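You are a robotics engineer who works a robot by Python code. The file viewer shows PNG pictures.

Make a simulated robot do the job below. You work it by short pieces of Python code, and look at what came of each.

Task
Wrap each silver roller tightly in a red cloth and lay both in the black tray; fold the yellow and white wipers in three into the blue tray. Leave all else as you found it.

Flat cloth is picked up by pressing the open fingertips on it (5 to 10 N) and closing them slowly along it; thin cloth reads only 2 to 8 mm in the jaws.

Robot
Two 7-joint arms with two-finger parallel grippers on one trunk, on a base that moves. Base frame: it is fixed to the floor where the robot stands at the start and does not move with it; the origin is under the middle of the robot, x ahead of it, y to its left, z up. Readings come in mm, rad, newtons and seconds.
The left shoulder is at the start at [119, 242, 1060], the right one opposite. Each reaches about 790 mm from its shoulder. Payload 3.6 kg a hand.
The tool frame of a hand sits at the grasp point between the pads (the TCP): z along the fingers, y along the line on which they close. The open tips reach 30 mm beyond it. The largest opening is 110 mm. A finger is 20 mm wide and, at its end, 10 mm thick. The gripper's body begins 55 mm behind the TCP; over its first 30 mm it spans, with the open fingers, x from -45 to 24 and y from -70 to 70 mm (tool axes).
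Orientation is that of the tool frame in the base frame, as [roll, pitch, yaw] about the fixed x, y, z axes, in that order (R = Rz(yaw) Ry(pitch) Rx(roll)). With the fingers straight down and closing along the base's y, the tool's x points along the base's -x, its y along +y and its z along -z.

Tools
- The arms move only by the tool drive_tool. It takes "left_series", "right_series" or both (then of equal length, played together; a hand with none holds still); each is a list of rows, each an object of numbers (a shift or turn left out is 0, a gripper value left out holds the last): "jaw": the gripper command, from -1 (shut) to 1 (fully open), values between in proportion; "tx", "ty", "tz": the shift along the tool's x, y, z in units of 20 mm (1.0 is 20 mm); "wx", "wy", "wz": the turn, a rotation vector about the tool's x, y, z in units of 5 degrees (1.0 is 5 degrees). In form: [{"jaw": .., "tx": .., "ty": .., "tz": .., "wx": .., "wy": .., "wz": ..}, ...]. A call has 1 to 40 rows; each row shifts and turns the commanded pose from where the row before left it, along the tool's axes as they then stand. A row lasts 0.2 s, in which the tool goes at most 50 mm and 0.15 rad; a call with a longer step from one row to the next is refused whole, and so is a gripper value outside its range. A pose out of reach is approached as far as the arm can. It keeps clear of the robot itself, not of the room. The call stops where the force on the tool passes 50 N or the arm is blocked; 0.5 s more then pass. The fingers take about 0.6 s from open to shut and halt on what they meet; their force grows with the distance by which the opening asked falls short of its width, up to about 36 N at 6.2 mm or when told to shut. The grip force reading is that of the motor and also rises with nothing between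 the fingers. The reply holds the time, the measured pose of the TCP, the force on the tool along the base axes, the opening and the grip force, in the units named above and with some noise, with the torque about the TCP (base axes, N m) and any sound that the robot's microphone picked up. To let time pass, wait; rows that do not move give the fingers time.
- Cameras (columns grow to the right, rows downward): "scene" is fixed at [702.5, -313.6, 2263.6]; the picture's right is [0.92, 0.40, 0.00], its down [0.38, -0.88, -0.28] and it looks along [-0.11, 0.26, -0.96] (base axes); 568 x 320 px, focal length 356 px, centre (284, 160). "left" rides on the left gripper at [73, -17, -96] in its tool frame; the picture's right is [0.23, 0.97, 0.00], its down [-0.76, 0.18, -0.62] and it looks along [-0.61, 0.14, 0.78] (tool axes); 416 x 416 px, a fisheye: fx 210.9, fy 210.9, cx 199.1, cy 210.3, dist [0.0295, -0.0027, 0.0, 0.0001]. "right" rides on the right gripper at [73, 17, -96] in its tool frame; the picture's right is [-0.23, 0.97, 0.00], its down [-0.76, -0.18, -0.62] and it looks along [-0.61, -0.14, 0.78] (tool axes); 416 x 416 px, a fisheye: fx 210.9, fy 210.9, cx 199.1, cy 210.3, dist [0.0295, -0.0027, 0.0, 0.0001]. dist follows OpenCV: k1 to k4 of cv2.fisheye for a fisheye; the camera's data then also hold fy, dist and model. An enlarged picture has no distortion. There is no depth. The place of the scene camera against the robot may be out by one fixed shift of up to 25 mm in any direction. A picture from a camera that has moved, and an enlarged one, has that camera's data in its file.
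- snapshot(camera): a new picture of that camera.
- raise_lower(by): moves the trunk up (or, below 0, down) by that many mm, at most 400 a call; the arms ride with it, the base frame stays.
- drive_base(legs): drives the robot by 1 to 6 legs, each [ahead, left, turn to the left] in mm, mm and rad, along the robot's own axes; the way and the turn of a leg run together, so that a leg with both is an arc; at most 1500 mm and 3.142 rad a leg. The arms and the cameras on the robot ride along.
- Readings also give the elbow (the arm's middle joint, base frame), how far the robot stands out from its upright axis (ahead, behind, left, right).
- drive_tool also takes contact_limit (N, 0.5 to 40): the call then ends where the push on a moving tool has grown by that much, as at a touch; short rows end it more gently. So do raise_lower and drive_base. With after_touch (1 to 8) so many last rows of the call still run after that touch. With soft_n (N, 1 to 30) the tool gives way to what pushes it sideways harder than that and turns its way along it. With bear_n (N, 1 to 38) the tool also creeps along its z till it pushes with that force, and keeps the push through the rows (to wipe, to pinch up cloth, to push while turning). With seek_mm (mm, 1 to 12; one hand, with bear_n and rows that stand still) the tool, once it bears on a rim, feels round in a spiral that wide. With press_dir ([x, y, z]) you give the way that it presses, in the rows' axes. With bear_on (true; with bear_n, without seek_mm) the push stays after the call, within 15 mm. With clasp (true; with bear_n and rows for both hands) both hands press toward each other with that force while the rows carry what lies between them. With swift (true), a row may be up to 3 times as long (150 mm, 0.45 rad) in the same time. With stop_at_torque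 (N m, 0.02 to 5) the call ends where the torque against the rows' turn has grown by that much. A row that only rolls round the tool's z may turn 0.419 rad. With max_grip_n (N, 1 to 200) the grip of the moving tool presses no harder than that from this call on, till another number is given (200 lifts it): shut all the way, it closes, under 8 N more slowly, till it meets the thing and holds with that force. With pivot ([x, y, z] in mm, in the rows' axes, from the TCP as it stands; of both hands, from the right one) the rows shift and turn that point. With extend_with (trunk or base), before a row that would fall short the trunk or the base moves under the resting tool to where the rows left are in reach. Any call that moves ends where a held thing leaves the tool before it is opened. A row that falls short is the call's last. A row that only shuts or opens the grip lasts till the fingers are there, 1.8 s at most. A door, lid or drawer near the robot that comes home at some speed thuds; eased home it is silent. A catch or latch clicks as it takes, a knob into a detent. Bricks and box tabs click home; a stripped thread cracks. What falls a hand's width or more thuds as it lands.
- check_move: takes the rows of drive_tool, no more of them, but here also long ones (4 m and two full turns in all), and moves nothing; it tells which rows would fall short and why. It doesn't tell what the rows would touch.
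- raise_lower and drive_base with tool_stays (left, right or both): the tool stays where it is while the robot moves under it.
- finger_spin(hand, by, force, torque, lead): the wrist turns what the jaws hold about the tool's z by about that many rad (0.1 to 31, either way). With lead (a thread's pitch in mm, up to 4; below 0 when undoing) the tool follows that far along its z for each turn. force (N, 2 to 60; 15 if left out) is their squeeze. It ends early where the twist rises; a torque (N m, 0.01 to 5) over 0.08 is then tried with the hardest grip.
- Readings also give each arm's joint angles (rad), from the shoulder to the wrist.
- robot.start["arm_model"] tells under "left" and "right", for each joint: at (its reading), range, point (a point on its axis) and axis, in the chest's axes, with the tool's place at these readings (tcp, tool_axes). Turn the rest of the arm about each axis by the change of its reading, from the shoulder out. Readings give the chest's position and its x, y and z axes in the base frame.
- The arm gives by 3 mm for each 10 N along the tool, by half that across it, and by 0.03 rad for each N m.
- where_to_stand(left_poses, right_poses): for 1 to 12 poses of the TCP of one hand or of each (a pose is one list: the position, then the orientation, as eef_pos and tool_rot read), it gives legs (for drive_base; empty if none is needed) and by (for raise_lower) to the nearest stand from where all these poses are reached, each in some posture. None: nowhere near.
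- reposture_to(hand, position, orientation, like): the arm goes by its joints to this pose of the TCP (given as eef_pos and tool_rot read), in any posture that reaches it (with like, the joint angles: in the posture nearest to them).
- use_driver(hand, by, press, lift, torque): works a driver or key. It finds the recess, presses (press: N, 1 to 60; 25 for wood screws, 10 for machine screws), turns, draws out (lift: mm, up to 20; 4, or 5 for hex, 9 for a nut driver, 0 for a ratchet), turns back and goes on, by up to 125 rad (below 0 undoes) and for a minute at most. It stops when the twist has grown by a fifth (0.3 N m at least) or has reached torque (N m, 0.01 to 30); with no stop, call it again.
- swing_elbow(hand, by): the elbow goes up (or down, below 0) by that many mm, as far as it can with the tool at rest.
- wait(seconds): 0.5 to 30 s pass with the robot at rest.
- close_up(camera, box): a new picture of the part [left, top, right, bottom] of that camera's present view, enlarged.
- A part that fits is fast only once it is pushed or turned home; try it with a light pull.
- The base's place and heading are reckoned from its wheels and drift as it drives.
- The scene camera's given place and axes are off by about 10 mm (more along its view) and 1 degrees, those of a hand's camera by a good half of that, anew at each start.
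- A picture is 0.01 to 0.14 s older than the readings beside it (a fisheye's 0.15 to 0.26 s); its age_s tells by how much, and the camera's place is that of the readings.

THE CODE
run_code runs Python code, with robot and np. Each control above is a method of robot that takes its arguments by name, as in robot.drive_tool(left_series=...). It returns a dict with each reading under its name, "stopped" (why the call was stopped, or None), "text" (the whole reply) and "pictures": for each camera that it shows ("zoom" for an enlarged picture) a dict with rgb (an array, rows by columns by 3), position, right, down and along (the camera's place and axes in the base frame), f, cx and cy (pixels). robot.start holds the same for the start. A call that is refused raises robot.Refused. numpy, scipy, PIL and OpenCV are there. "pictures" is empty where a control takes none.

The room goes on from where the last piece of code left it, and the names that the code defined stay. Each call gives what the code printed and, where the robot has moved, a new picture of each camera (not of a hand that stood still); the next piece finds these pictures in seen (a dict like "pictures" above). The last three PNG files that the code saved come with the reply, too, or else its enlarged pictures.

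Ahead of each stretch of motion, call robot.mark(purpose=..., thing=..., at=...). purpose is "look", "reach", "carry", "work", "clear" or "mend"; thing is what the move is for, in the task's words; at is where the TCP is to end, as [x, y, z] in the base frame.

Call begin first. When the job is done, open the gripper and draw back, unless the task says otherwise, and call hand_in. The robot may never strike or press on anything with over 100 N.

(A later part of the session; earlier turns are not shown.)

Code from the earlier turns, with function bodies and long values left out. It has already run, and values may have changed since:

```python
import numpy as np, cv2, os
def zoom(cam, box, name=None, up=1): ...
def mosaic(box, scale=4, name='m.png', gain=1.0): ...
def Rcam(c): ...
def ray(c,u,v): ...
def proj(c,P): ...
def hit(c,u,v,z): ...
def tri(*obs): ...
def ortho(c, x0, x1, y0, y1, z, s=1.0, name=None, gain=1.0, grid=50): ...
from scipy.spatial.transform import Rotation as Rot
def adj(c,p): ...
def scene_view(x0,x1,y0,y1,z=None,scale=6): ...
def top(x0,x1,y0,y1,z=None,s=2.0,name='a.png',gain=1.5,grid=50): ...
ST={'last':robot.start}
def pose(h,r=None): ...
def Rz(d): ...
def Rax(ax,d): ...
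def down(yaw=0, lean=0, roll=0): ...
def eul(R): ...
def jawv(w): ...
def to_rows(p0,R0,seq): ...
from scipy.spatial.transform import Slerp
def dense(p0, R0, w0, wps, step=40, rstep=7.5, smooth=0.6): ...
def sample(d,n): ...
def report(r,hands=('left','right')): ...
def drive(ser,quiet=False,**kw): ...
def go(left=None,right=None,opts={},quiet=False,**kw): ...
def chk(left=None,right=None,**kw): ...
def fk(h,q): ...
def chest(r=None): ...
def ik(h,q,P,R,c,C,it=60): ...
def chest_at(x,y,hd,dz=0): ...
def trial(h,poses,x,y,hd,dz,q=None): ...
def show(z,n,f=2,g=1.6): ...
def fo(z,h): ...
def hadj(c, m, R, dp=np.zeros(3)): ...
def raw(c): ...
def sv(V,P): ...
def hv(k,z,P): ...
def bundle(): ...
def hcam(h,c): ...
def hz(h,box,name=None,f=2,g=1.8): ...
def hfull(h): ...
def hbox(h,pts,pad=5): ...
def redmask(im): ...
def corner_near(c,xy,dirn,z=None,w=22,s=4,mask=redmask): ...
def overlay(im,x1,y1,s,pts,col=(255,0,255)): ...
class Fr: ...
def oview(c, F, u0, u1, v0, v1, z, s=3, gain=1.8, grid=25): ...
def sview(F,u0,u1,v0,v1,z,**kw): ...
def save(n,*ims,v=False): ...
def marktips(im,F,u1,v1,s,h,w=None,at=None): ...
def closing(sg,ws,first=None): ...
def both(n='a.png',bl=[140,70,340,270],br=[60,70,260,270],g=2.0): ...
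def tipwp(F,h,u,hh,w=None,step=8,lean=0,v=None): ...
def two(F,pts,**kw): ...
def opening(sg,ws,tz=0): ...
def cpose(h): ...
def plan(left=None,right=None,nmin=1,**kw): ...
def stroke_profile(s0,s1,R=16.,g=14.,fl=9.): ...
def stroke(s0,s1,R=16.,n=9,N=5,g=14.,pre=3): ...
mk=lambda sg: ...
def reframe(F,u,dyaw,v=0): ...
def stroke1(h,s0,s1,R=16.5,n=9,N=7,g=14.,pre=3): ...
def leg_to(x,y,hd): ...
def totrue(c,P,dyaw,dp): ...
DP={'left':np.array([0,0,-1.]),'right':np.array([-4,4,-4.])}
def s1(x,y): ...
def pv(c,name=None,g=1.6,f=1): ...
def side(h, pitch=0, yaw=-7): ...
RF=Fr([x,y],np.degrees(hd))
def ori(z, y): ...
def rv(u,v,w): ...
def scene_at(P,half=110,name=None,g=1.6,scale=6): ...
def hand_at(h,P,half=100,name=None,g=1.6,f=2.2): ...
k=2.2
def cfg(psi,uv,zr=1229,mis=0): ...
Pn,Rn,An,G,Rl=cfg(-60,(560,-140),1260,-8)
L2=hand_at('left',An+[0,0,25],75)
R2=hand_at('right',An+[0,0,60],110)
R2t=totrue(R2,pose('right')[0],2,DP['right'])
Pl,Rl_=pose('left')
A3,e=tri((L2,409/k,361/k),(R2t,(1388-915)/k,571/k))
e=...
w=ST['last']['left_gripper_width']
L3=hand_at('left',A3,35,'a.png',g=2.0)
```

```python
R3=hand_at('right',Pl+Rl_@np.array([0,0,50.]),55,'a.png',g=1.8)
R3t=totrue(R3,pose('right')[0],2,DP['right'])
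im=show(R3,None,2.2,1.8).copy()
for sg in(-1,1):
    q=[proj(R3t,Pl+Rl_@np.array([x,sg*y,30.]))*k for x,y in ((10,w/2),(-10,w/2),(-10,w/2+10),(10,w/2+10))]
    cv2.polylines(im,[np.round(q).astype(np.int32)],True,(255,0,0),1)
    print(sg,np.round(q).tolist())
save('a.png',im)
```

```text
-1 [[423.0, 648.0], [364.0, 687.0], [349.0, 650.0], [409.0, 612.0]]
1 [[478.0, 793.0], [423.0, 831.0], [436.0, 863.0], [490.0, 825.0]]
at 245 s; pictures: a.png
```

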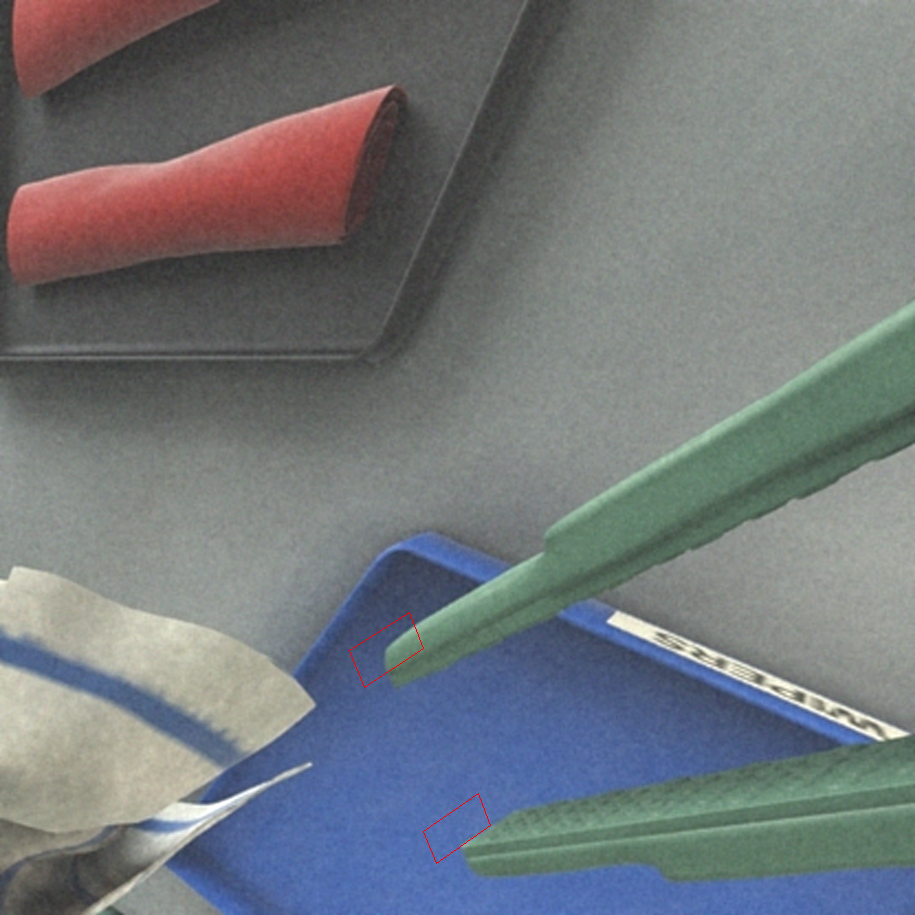

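```python
A3,e=tri((L3,384/k,449/k),(R3t,276/k,755/k)); print(A3.round(1),e,'tool',(Rl_.T@(A3-Pl)).round(1))
o,d=ray(L3,384/k,449/k); o=Rl_.T@(o-Pl); d=Rl_.T@d
for z in (70,75,80,85,90): print((o+d*(z-o[2])/d[2]).round(1))
for uv in [(330,560),(300,700),(255,900)]:
    o,d=ray(L3,uv[0]/k,uv[1]/k); o=Rl_.T@(o-Pl); d=Rl_.T@d; print(uv,(o+d*(84-o[2])/d[2]).round(1))
```

```text
[ 533.7   95.2 1100.3] [0.3, 0.3] tool [13.2 -8.9 83.9]
[ 17.5 -10.   70. ]
[15.9 -9.5 75. ]
[14.4 -9.  80. ]
[12.8 -8.5 85. ]
[11.2 -8.1 90. ]
(330, 560) [  2.5 -11.   84. ]
(300, 700) [-11.3 -10.7  84. ]
(255, 900) [-33.2 -10.5  84. ]
at 245 s; pictures: none, as the robot has not moved
```

```python
Gp=Pl+Rl_@np.array([-1,-9,79.])
robot.mark(purpose='reach',thing='white wiper',at=list(map(float,Gp.round(0))))
go(left=[(Pl+Rl_@np.array([-1,-9,40.]),Rl_,28,20),(Gp,Rl_,28,16)],quiet=True)
r=drive({'left_series':[dict(jaw=-1),dict()]})
L4=hz('left',[130,90,290,250]); R4=hand_at('right',Gp+Rl_[:,2]*20,70)
save('a.png',show(L4,None,2.2,1.8),show(R4,None,2.2,1.8))
```

```text
t 247.4 stopped: None
  left [ 534.5   95.7 1115.5] rot [-179.    71.8  135.8] F [-0.5, -1.4, 0.5] w 1.9 g 35.7
   left_mean force [-0.43, -1.43, 0.46]
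   right_mean force [-0.49, 0.22, -1.06]
   left joints allow a turn about the tool's z of [5.411, -1.92]
at 248 s; pictures: scene, left, a.png
```

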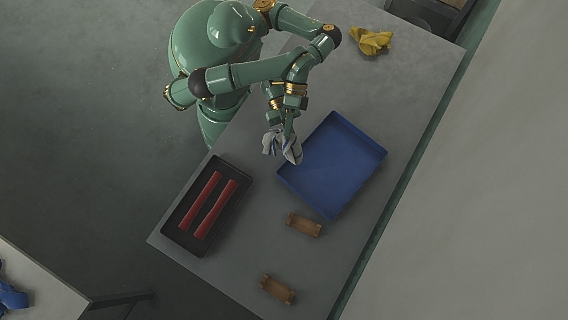

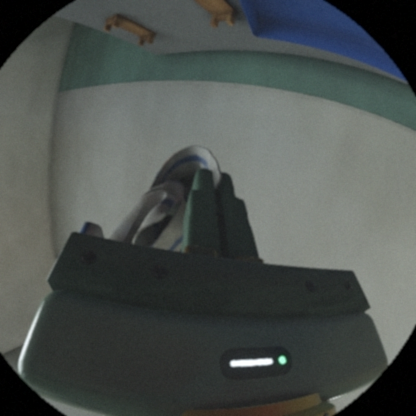

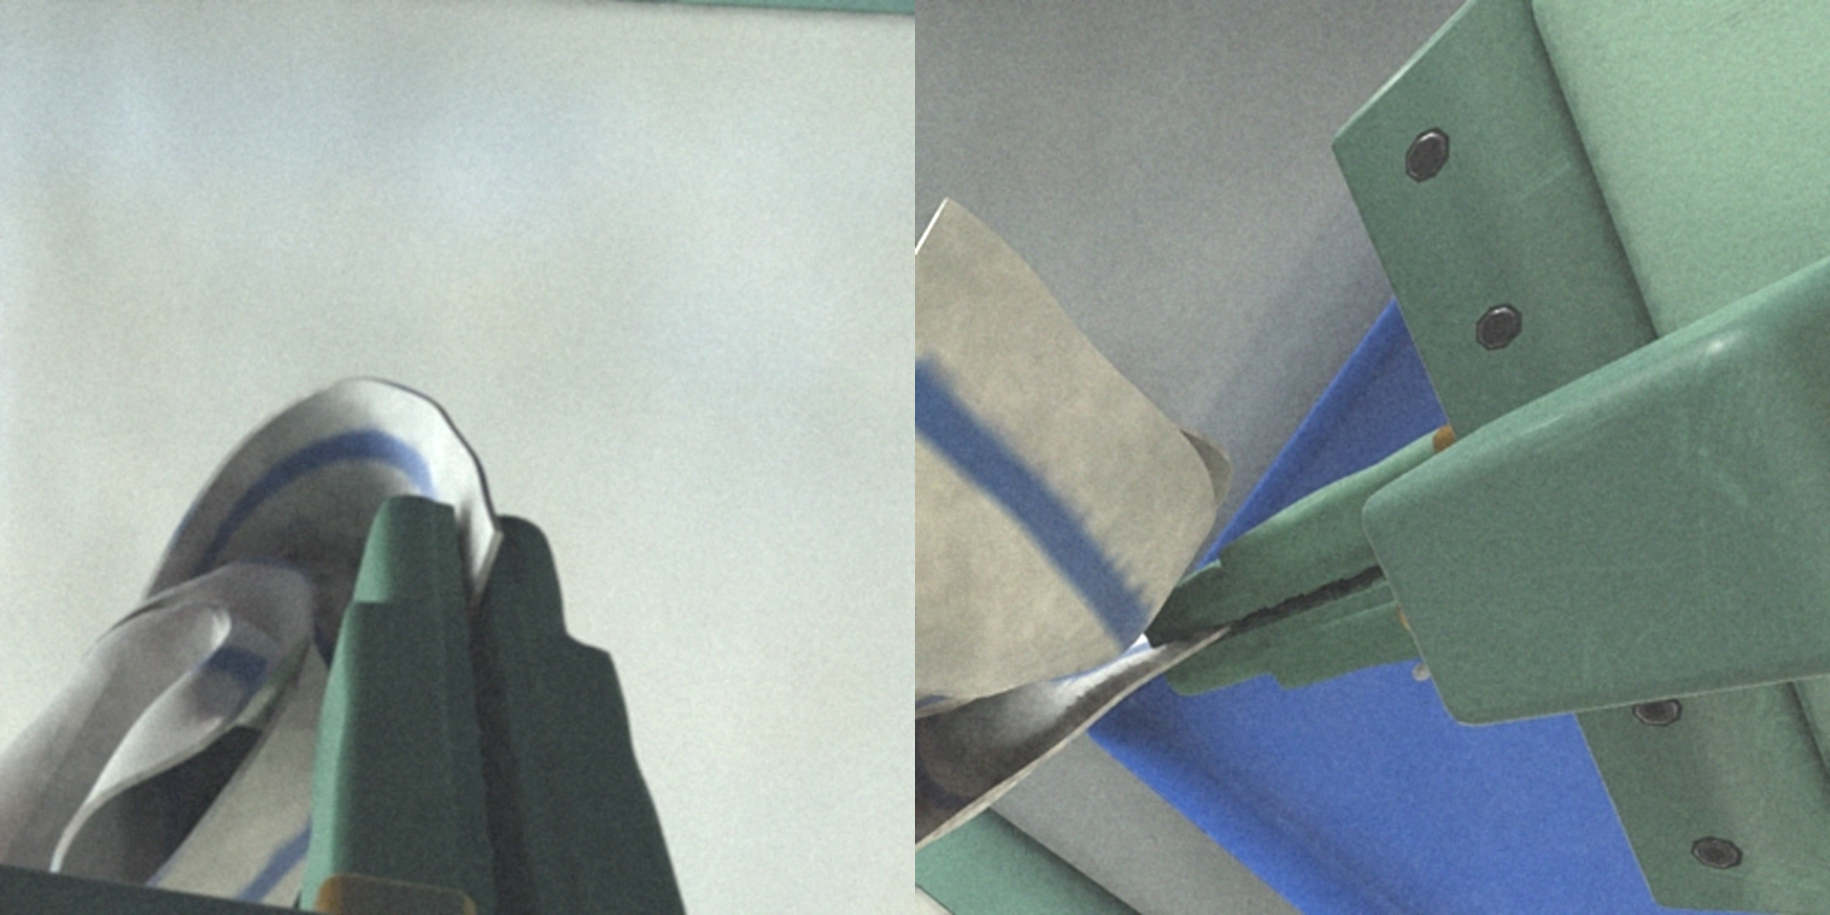

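```python
Pl,Rl_=pose('left'); Pr,Rr=pose('right')
RL=side('left',35,RF.yaw); RRh=ori(rv(.35,.9,-.2),rv(-1,.35,0))
lw=[(RF(545,-90,1120),Rl_,None,4),(RF(530,-10,1170),Slerp([0,1],Rot.from_matrix([Rl_,RL]))(.4).as_matrix(),None),(RF(520,60,1265),RL,None)]
rw=[(RF(530,-250,1290),side('right',50,RF.yaw-15),40),(RF(470,-290,1200),side('right',45,RF.yaw+30)@np.eye(3),40),(RF(450,-230,1080),RRh,40)]
r=chk(left=lw,right=rw)
```

```text
23 rows: every row is in reach
at 248 s; pictures: scene
```

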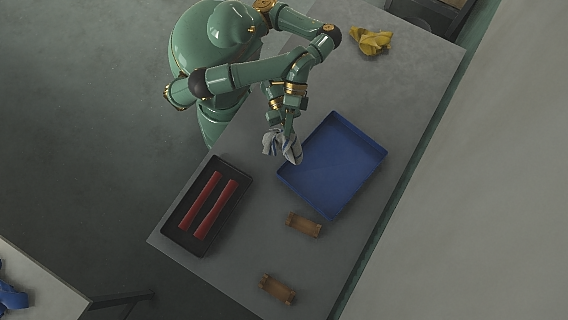

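```python
sl=lambda a,b,t: Slerp([0,1],Rot.from_matrix([a,b]))(t).as_matrix()
print(np.degrees(Rot.from_matrix(Rr.T@RRh).magnitude()))
rw=[(RF(530,-260,1280),sl(Rr,RRh,.3),40),(RF(470,-290,1190),sl(Rr,RRh,.65),40),(RF(450,-230,1080),RRh,40)]
r=chk(left=lw,right=rw)
if 'every row' in r['text']:
    robot.mark(purpose='clear',thing='white wiper',at=list(map(float,RF(450,-230,1080).round(0))))
    drive({'right_series':[dict(jaw=jawv(40))]},quiet=True)
    robot.mark(purpose='carry',thing='white wiper',at=list(map(float,RF(520,60,1265).round(0))))
    go(left=lw,right=rw)
    Lf=hfull('left'); Rf=hfull('right')
    save('a.png',show(Lf,None,2.2,1.6),show(Rf,None,2.2,1.6))
    S=scene_at(RF(530,30,1120),220,'b.png')
```

```text
109.87517768240768
19 rows: every row is in reach
t 253.8 stopped: None
  left [ 552.7  277.5 1264.6] rot [144.7  -0.3  73.1] F [0.0, -1.0, -0.1] w 1.9 g 35.9
  right [ 403.    21.1 1079.5] rot [-178.5   78.2 -126.8] F [0.4, 0.4, 1.1] w 40.5 g 0.0
   left joints allow a turn about the tool's z of [3.84, -2.967]
   right joints allow a turn about the tool's z of [3.665, -2.269]
at 256 s; pictures: scene, right, left, a.png, b.png
```

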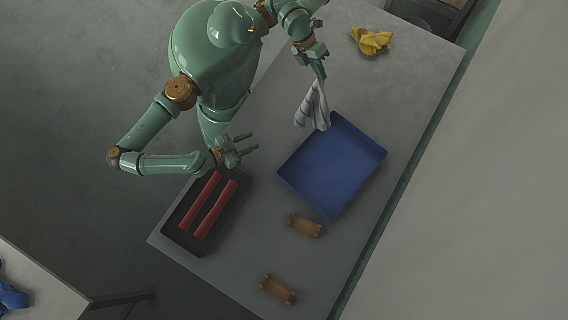

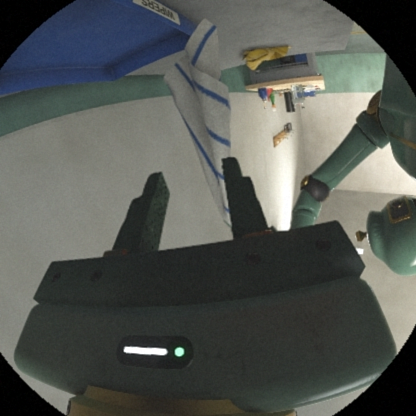

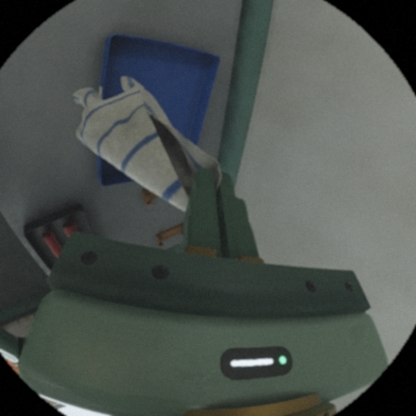

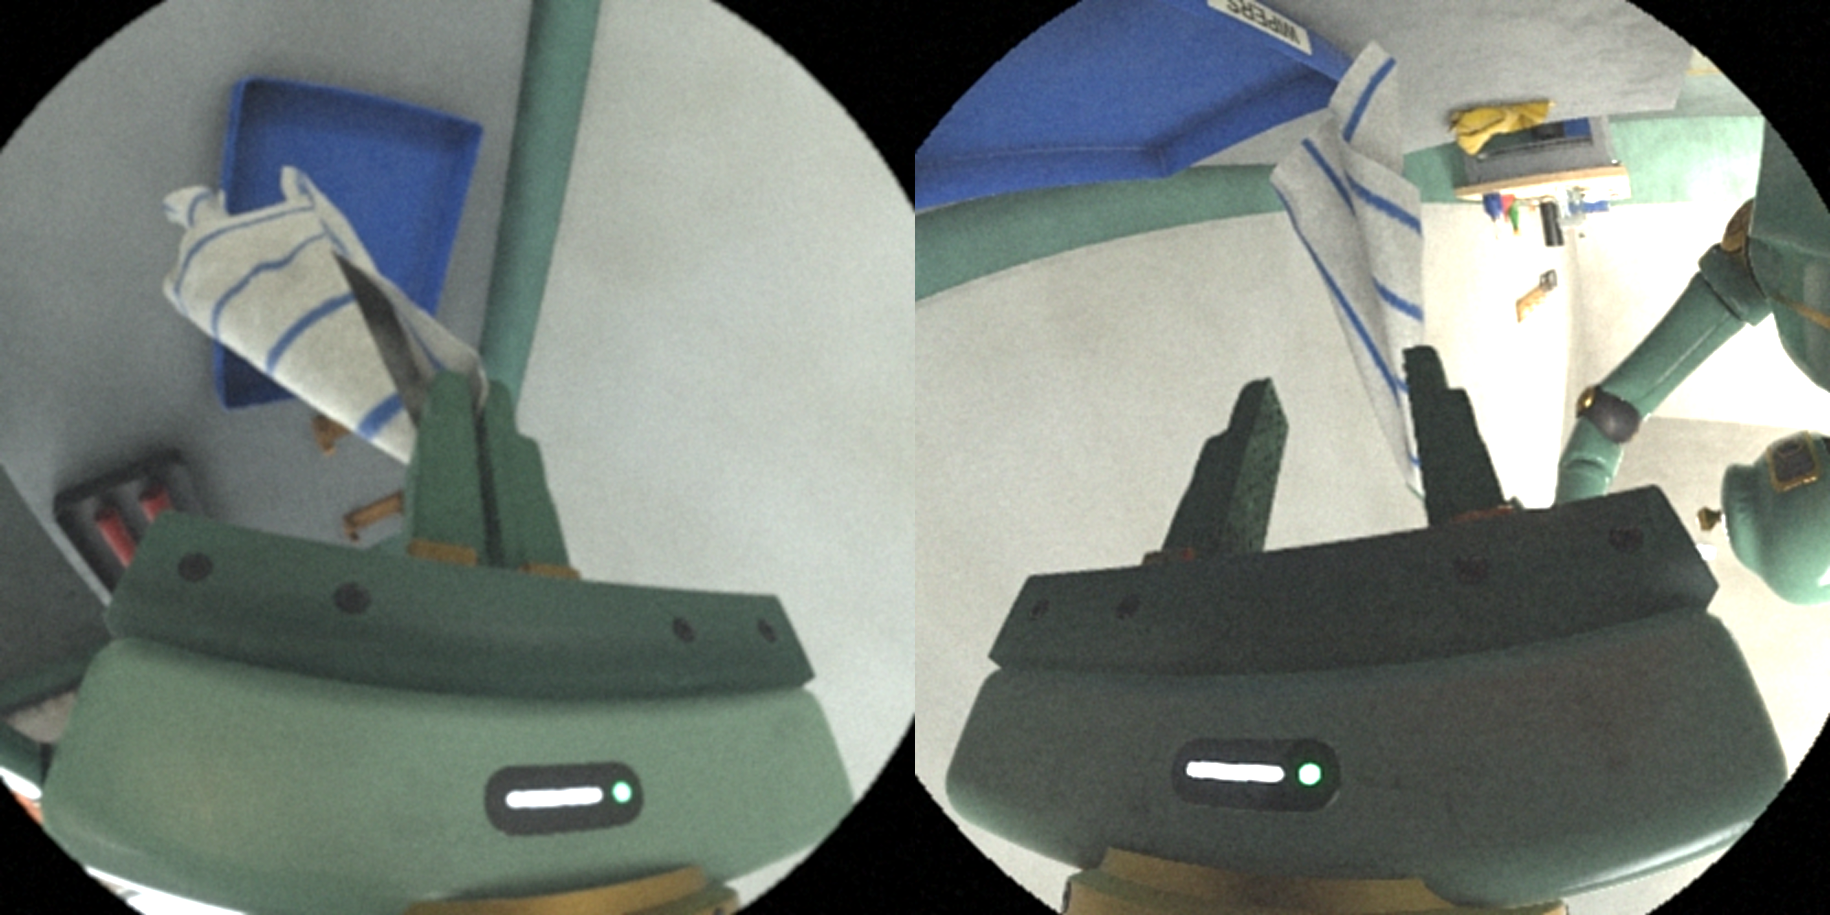

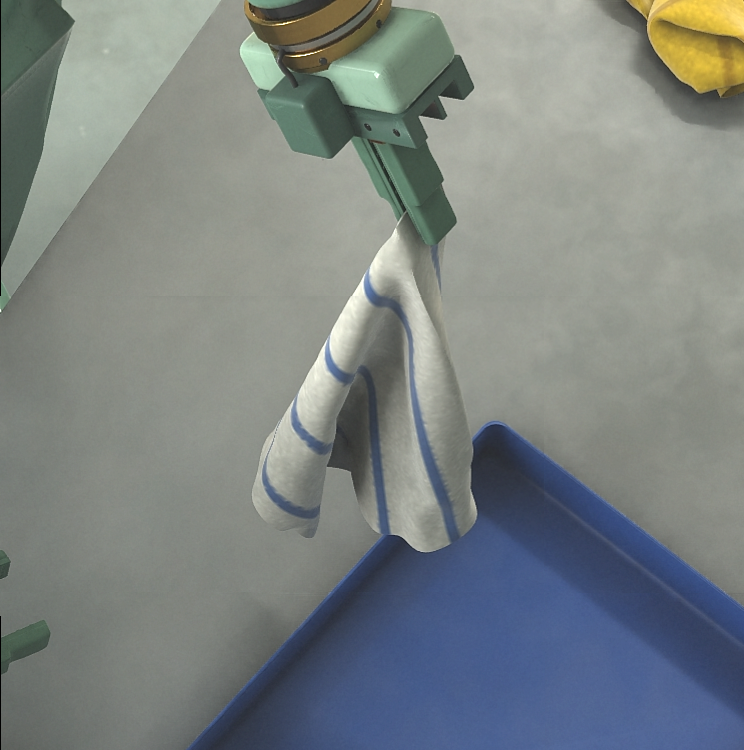

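```python
L1=hz('left',[55,55,205,205]); R1=hz('right',[130,10,280,160])
save('a.png',show(L1,None,2.2,1.8),show(R1,None,2.2,1.6))
S1=scene_at(RF(510,20,1050),110,'b.png')
```

```text
at 258 s; pictures: a.png, b.png
```

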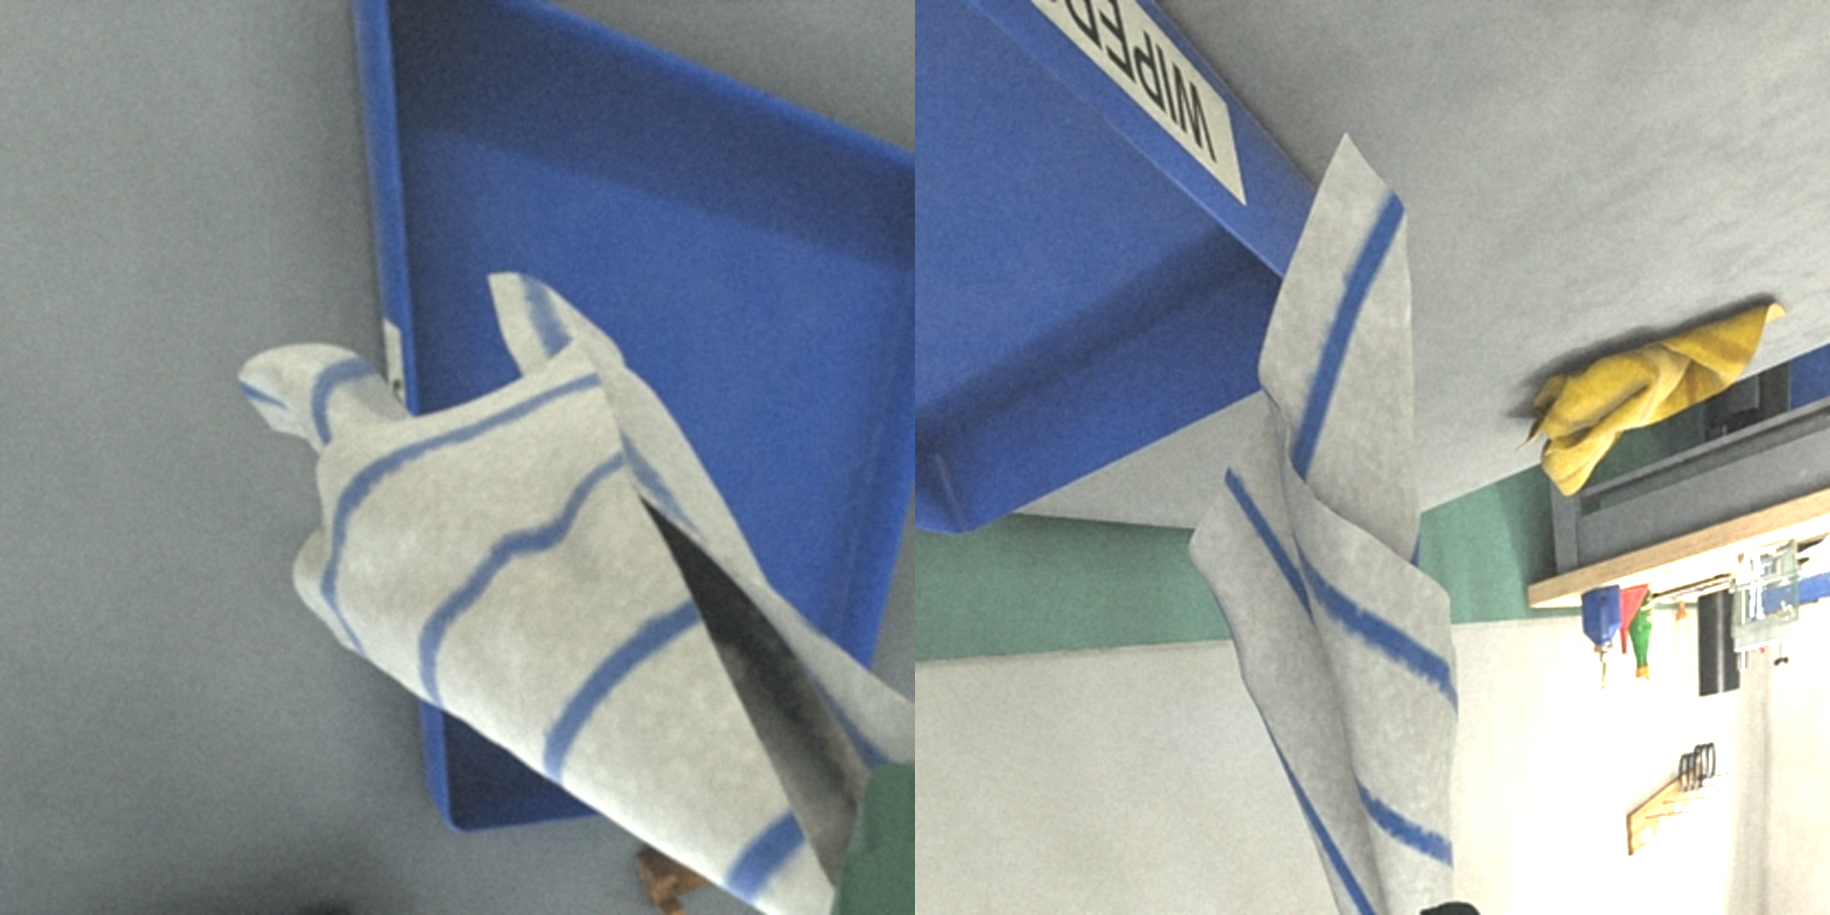

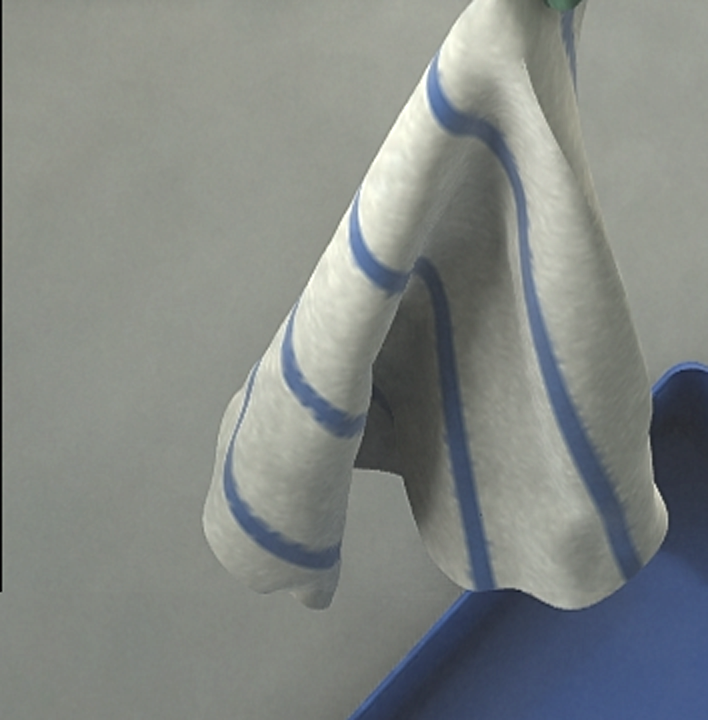

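```python
Pl,Rl_=pose('left'); Pr,Rr=pose('right'); R1t=totrue(R1,Pr,2,DP['right'])
Ah=Pl+Rl_@np.array([14,0,4.]); print('A',RF.inv(Ah).round(0),'cam',RF.inv(L1['position']).round(0),RF.inv(R1t['position']).round(0))
def atdist(c,u,v,P0,D):
    o,d=ray(c,u,v); b=d@(o-P0); q=b*b-((o-P0)@(o-P0)-D*D); return o+d*(-b+np.sqrt(q))
for nm,uv,D in [('s2',(800,820),72),('s3',(697,608),128),('s4',(625,460),183),('s5',(600,378),238),('B',(578,340),262),("A'",(490,273),260),("A'",(490,273),320)]:
    P=atdist(L1,uv[0]/k,uv[1]/k,Ah,D); print(nm,RF.inv(P).round(0),(proj(R1t,P)*k+[915,0]).round(0),(proj(S1,P)*2).round(0))
P,e=tri((L1,238/k,380/k),(R1t,(1346-915)/k,134/k)); print("B'",RF.inv(P).round(0),e,np.linalg.norm(P-Ah))
# stripe 5 along its run: match the left view to the right and scene views
s5L=[(600,378),(550,395),(500,417),(450,440),(400,458),(360,485),(340,520),(332,560),(330,600),(355,645)]
for rq in [(1455,690),(1400,648),(1340,610),(1305,560)]:
    res=[(tri((L1,u/k,v/k),(R1t,(rq[0]-915)/k,rq[1]/k)),(u,v)) for u,v in s5L]
    b=min(res,key=lambda r:r[0][1][0]); print(rq,RF.inv(b[0][0]).round(0),b[0][1],b[1])
```

```text
A [ 521.   73. 1261.] cam [ 441.  130. 1328.] [ 388. -324. 1029.]
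s2 [ 536.   34. 1202.] [1411. 1067.] [493. 136.]
s3 [ 542.   53. 1137.] [1390.  942.] [529. 215.]
s4 [ 546.   71. 1080.] [1373.  829.] [558. 270.]
s5 [ 560.   81. 1027.] [1335.  722.] [593. 352.]
B [ 561.   86. 1003.] [1326.  671.] [600. 376.]
A' [ 535.   99. 1003.] [1382.  657.] [562. 299.]
A' [552.  93. 944.] [1321.  527.] [572. 421.]
B' [486.  31. 857.] [7.2, 7.2] 407.7717856701709
(1455, 690) [ 480.   23. 1026.] [0.1, 0.1] (332, 560)
(1400, 648) [ 507.   47. 1004.] [1.3, 1.3] (400, 458)
(1340, 610) [540.  58. 983.] [2.6, 2.6] (500, 417)
(1305, 560) [548.  53. 961.] [0.9, 0.9] (500, 417)
at 258 s; pictures: none, as the robot has not moved
```

```python
def hor(hd,dip=10,cam=1):
    # fingers level along heading hd (deg, from RF ahead), dipping; cam=+1 camera above, -1 below
    z=rv(np.cos(np.radians(hd))*np.cos(np.radians(dip)),np.sin(np.radians(hd))*np.cos(np.radians(dip)),-np.sin(np.radians(dip)))
    y=np.cross(z,[0,0,cam]); return ori(z,y)
RL2=hor(15,5,1); print(RL2.round(2))
lw=[(RF(600,-30,1275),RL2,None)]
r=chk(left=lw,nmin=14)
if 'every row' in r['text']:
    robot.mark(purpose='carry',thing='white wiper',at=list(map(float,RF(600,-30,1275).round(0))))
    go(left=lw,nmin=14)
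    Lf=hfull('left'); Rf=hfull('right')
    save('a.png',show(Lf,None,2.2,1.6),show(Rf,None,2.2,1.6))
    S=scene_at(RF(600,-30,1120),220,'b.png')
```

```text
[[ 0.09 -0.04  1.  ]
 [-0.   -1.   -0.04]
 [ 1.    0.   -0.09]]
14 rows: every row is in reach
t 261.6 stopped: None
  left [ 604.4  169.1 1276.3] rot [175.5 -85.2   2.3] F [-0.7, -1.4, 0.2] w 1.9 g 36.0
   left joints allow a turn about the tool's z of [2.094, -4.538]
at 263 s; pictures: scene, left, a.png, b.png
```

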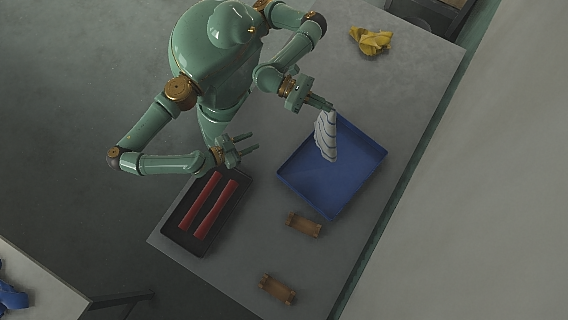

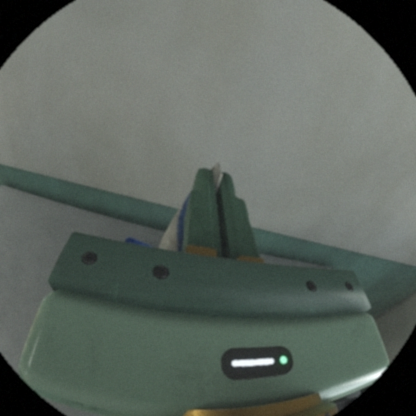

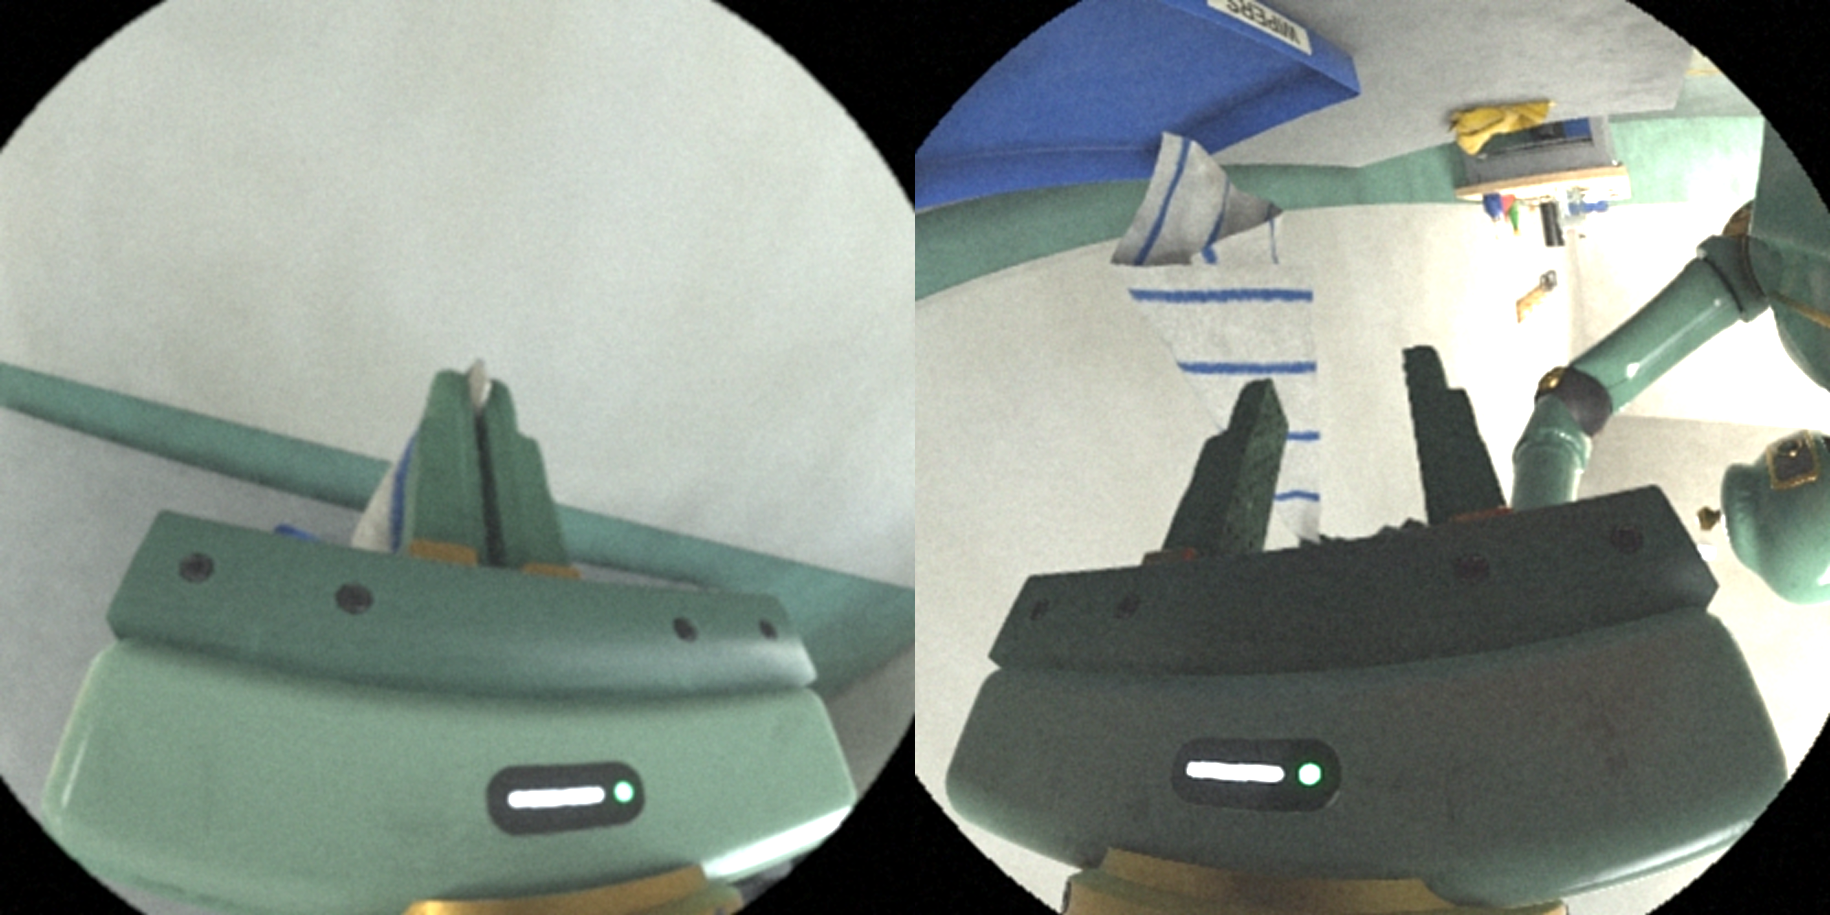

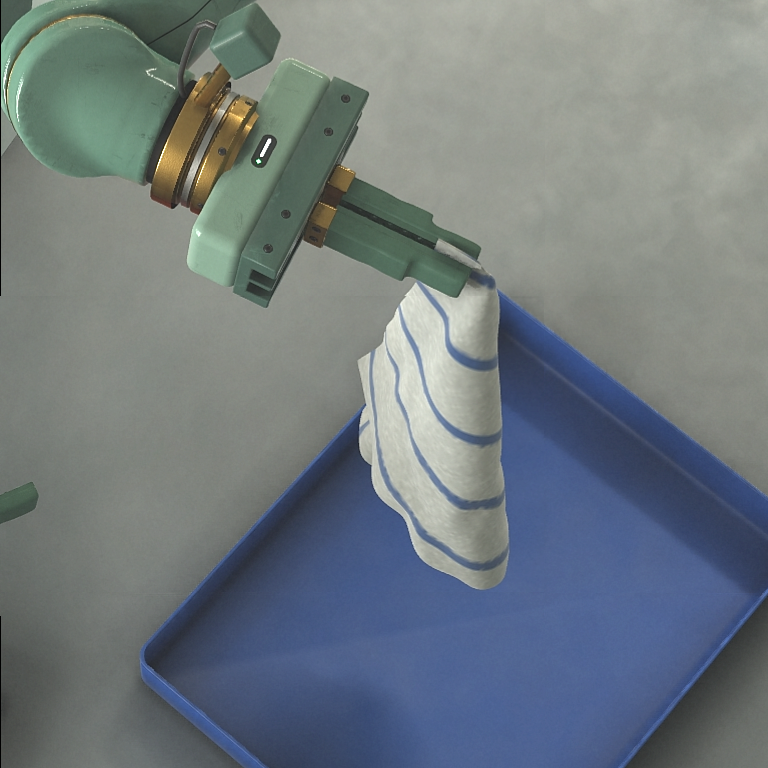

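```python
R1=hz('right',[75,50,215,190]); R1t=totrue(R1,Pr,2,DP['right'])
S1=scene_at(RF(620,-30,1030),100)
show(R1,'a.png',2.2,1.3); show(S1,'b.png',2.2,1.6)
```

```text
at 266 s; pictures: a.png, b.png
```

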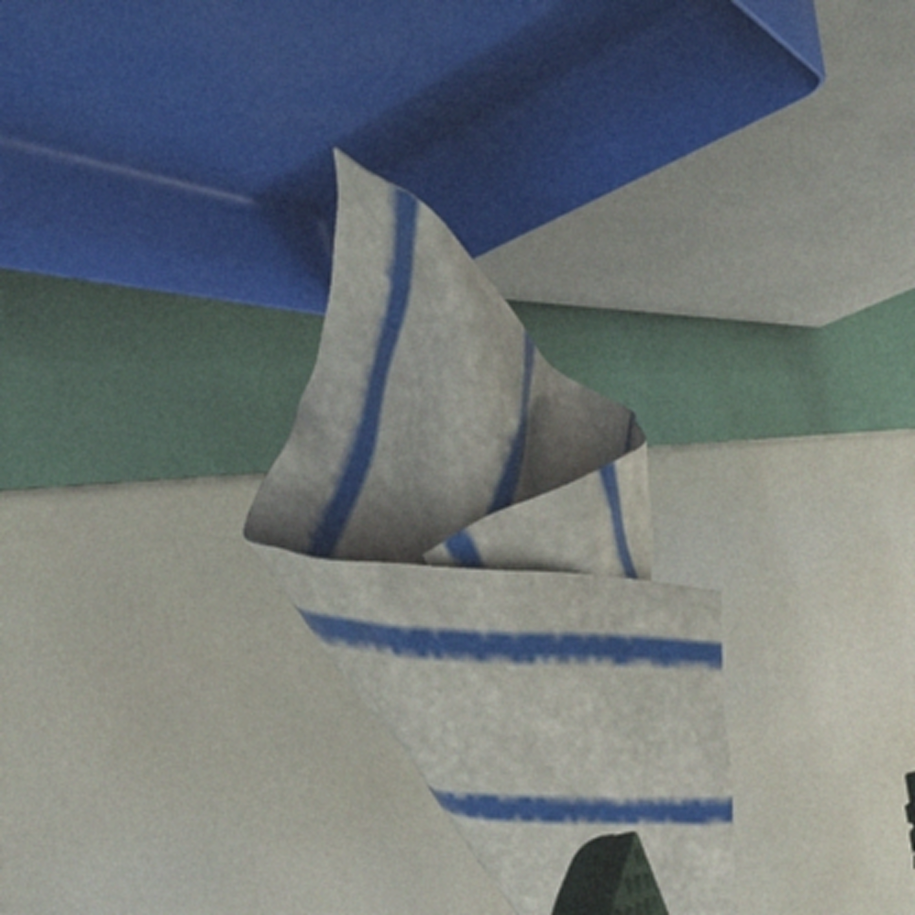

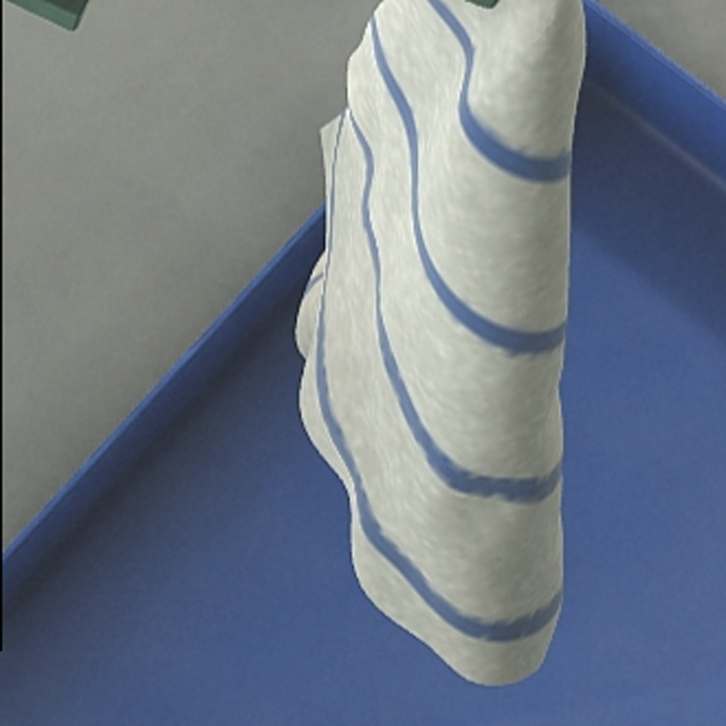

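```python
Pl,Rl_=pose('left'); Ah=Pl+Rl_@np.array([14,0,4.])
B,e=tri((R1t,721/k,590/k),(S1,321/k,130/k)); print('B',RF.inv(B).round(0),e,np.linalg.norm(B-Ah))
P,e=tri((R1t,721/k,655/k),(S1,348/k,110/k)); print('s5',RF.inv(P).round(0),e,np.linalg.norm(P-Ah))
P,e=tri((R1t,731/k,810/k),(S1,352/k,113/k)); print('s4',RF.inv(P).round(0),e,np.linalg.norm(P-Ah))
s5S=[(340,130),(335,170),(331,210),(328,250),(325,290),(322,330),(322,380),(332,420),(350,465),(360,505),(385,545),(420,585),(470,625),(520,628)]
for rq in [(680,653),(620,650),(560,648),(480,645),(400,640),(330,630)]:
    res=[(tri((S1,u/k,v/k),(R1t,rq[0]/k,rq[1]/k)),(u,v)) for u,v in s5S]
    b=min(res,key=lambda r:r[0][1][0]); print(rq,RF.inv(b[0][0]).round(0),b[0][1],b[1])
for nm,uv in [("A'",(423,557)),("B'",(335,148))]:
    o,d=ray(R1t,uv[0]/k,uv[1]/k); print(nm,[ (RF.inv(o+d*t).round(0),np.linalg.norm(o+d*t-Ah).round(0)) for t in (350,400,450)])
```

```text
B [ 568.   15. 1035.] [0.1, 0.1] 261.1452438623631
s5 [ 575.   16. 1058.] [0.1, 0.1] 238.3439985128067
s4 [ 583.   -3. 1112.] [5.3, 5.3] 180.55233632518832
(680, 653) [ 583.    1. 1053.] [0.7, 0.7] (335, 170)
(620, 650) [ 596.  -17. 1047.] [1.5, 1.5] (328, 250)
(560, 648) [ 609.  -34. 1041.] [1.5, 1.5] (322, 330)
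(480, 645) [ 627.  -51. 1034.] [2.5, 2.5] (332, 420)
(400, 640) [ 657.  -63. 1025.] [2.3, 2.3] (385, 545)
(330, 630) [ 688.  -62. 1016.] [2.5, 2.5] (470, 625)
A' [(array([ 625.,  -68., 1004.]), np.float64(289.0)), (array([ 659.,  -32., 1001.]), np.float64(294.0)), (array([693.,   5., 997.]), np.float64(307.0))]
B' [(array([601., -73., 911.]), np.float64(382.0)), (array([632., -38., 894.]), np.float64(397.0)), (array([662.,  -2., 877.]), np.float64(418.0))]
at 266 s; pictures: none, as the robot has not moved
```

```python
zb=rv(np.cos(np.radians(-55)),np.sin(np.radians(-55)),-0.3); zb/=np.linalg.norm(zb)
eb=(Ah-B); eb/=np.linalg.norm(eb); print(RF.inv(B+eb*100)-RF.inv(B), eb@zb)
eb=rv(7,1,23); eb-=zb*(eb@zb); eb/=np.linalg.norm(eb)
def cfgB(psi,uv,z=1275,mis=0):
    Pn=RF(uv[0],uv[1],z); Rm=Rz(psi); Bn=Pn+Rm@(B-Pl)
    Rg=Rz(mis)@Rm@np.c_[-eb,np.cross(zb,-eb),zb]
    return Pn,Rm@Rl_,Bn,Bn-Rg[:,0]*14-Rg[:,2]*4,Rg
for psi,uv,mis in [(45,(620,40),15),(55,(620,40),15),(65,(600,60),10)]:
    Pn,Rn,Bn,G,Rg=cfgB(psi,uv,1275,mis); print(psi,RF.inv(Bn).round(0),RF.inv(G-190*Rg[:,2]).round(0))
    chk(left=[(Pn,Rn,None)],right=[(G-Rg[:,2]*75,Rg,40)],nmin=12)
```

```text
[ 13.95 -16.65  97.61] -0.07324732184576567
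45 [ 566.   49. 1034.] [ 384.   37. 1102.]
12 rows: right hand would fall short: row 4, 5, 6, 7, 8, 9, 10, 11, 12 (row 4: joint 4 at its end (1 is at the shoulder); short by 12.0 mm and 0.052 rad; another posture of the arm reaches the last pose; with extend_with the robot looks for a place from which the rows are in reach)
55 [ 565.   40. 1034.] [ 388.   -4. 1102.]
12 rows: left hand would fall short: row 10, 11, 12 (row 10: joint 2, 6 at its end (1 is at the shoulder); short by 4.0 mm and 0.052 rad; no clear posture reaches the last pose from here; it does with the base 71.0 mm ahead and -71.0 to the left; it does with the tool turned by [0.279, -0.244, -0.367] rad about the base axes; with extend_with the robot looks for a place from which the rows are in reach)
right hand would fall short: row 5, 6, 7, 8, 9, 10, 11, 12 (row 5: joint 4 at its end (1 is at the shoulder); short by 19.0 mm and 0.07 rad; another posture of the arm reaches the last pose; with extend_with the robot looks for a place from which the rows are in reach)
65 [ 546.   50. 1034.] [ 374.   -8. 1102.]
12 rows: left hand would fall short: row 10, 11, 12 (row 10: joint 2, 6 at its end (1 is at the shoulder); short by 5.0 mm and 0.087 rad; no clear posture reaches the last pose from here; it does with the base 71.0 mm ahead and -71.0 to the left and the trunk moved by 150.0; it does with the tool turned by [0.314, -0.192, -0.367] rad about the base axes; with extend_with the robot looks for a place from which the rows are in reach)
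right hand would fall short: row 5, 6, 7, 8, 9, 10, 11, 12 (row 5: joint 4 at its end (1 is at the shoulder); short by 22.0 mm and 0.07 rad; another posture of the arm reaches the last pose; with extend_with the robot looks for a place from which the rows are in reach)
at 266 s; pictures: scene
```

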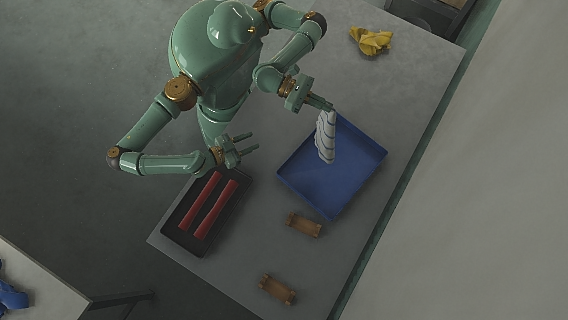

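```python
def wristway(R0,R1_,P1,ws,ts,w=40):
    out=[]
    for W,t in zip(ws,ts):
        Rm=sl(R0,R1_,t); out.append((W+190*Rm[:,2],Rm,w))
    return out+[(P1,R1_,w)]
for psi,uv,mis in [(50,(670,90),15),(50,(660,130),15),(55,(660,130),15),(45,(680,80),20)]:
    Pn,Rn,Bn,G,Rg=cfgB(psi,uv,1275,mis); print(psi,RF.inv(Bn).round(0),RF.inv(G-190*Rg[:,2]).round(0))
    rw=wristway(Rr,Rg,G-Rg[:,2]*75,[RF(400,-240,1115),RF(380,-70,1120)],[.5,.85])
    print([RF.inv(q[0]).round(0) for q in rw])
    chk(left=[(Pn,Rn,None)],right=rw,nmin=12)
```

```text
50 [ 615.   95. 1034.] [ 436.   67. 1102.]
[array([ 540., -123., 1062.]), array([ 552.,  -11., 1065.]), array([ 544.,   86., 1069.])]
12 rows: left hand would fall short: row 12 (row 12: joint 2 at its end (1 is at the shoulder); short by 11.0 mm and 0.07 rad; no clear posture reaches the last pose from here; it does with the base 100.0 mm ahead and 0.0 to the left; it does with the tool turned by [0.262, -0.279, -0.367] rad about the base axes; with extend_with the robot looks for a place from which the rows are in reach)
right hand would fall short: row 12 (row 12: the arm would meet the other arm; short by 29.0 mm and 0.052 rad; another posture of the arm reaches the last pose; with extend_with the robot looks for a place from which the rows are in reach)
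50 [ 605.  135. 1034.] [ 426.  107. 1102.]
[array([ 540., -123., 1062.]), array([ 552.,  -11., 1065.]), array([ 534.,  126., 1069.])]
12 rows: every row is in reach
55 [ 605.  130. 1034.] [ 428.   86. 1102.]
[array([ 535., -117., 1063.]), array([ 547.,    2., 1065.]), array([ 535.,  115., 1069.])]
12 rows: left hand would fall short: row 12 (row 12: the arm would meet the other arm; short by 4.0 mm and 0.017 rad; another posture of the arm reaches the last pose; with extend_with the robot looks for a place from which the rows are in reach)
45 [ 626.   89. 1034.] [ 446.   62. 1102.]
[array([ 540., -123., 1062.]), array([ 552.,  -11., 1065.]), array([ 555.,   81., 1069.])]
12 rows: left hand would fall short: row 12 (row 12: joint 2 at its end (1 is at the shoulder); short by 11.0 mm and 0.07 rad; no clear posture reaches the last pose from here; it does with the base 100.0 mm ahead and 0.0 to the left; it does with the tool turned by [0.227, -0.297, -0.367] rad about the base axes; with extend_with the robot looks for a place from which the rows are in reach)
right hand would fall short: row 12 (row 12: the arm would meet the other arm; short by 22.0 mm and 0.035 rad; another posture of the arm reaches the last pose; with extend_with the robot looks for a place from which the rows are in reach)
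at 266 s; pictures: scene
```

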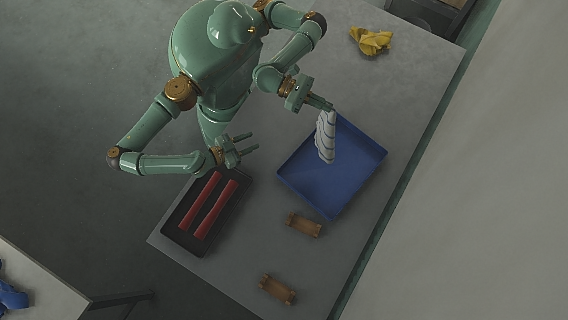

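```python
Pn,Rn,Bn,G,Rg=cfgB(48,(660,135),1275,17)
Rg=hor(10,11,-1); G=Bn-Rg[:,0]*14-Rg[:,2]*4
rw=wristway(Rr,Rg,G-Rg[:,2]*80,[RF(400,-240,1105),RF(380,-70,1100)],[.5,.85],44)
r=chk(left=[(Pn,Rn,None)],right=rw+[(G,Rg,30)],nmin=12)
r=chk(left=[(Pn,Rn,None)],right=rw,nmin=14)
if 'every row' in r['text']:
    robot.mark(purpose='reach',thing='white wiper',at=list(map(float,G.round(0))))
    go(left=[(Pn,Rn,None)],right=rw,nmin=14)
    R2=hand_at('right',Bn+[0,0,10],75); R2t=totrue(R2,pose('right')[0],2,DP['right'])
    S2=scene_at(Bn,100)
    show(R2,'a.png',2.2,1.5); show(S2,'b.png',2.2,1.6)
    print(proj(R2t,Bn)*k,proj(S2,Bn)*k)
```

```text
13 rows: every row is in reach
14 rows: every row is in reach
t 269.1 stopped: None
  left [ 711.4  309.  1274. ] rot [179.4 -85.3  46.6] F [-0.5, -0.7, 0.1] w 1.9 g 35.9
  right [ 582.7  340.5 1062.2] rot [-178.1   78.8  174.6] F [-0.4, 0.6, 0.1] w 43.5 g 0.1
   left joints allow a turn about the tool's z of [2.269, -3.84]
   right joints allow a turn about the tool's z of [1.571, -5.76]
[423.82 503.31] [347.49 353.41]
at 270 s; pictures: scene, right, left, a.png, b.png
```

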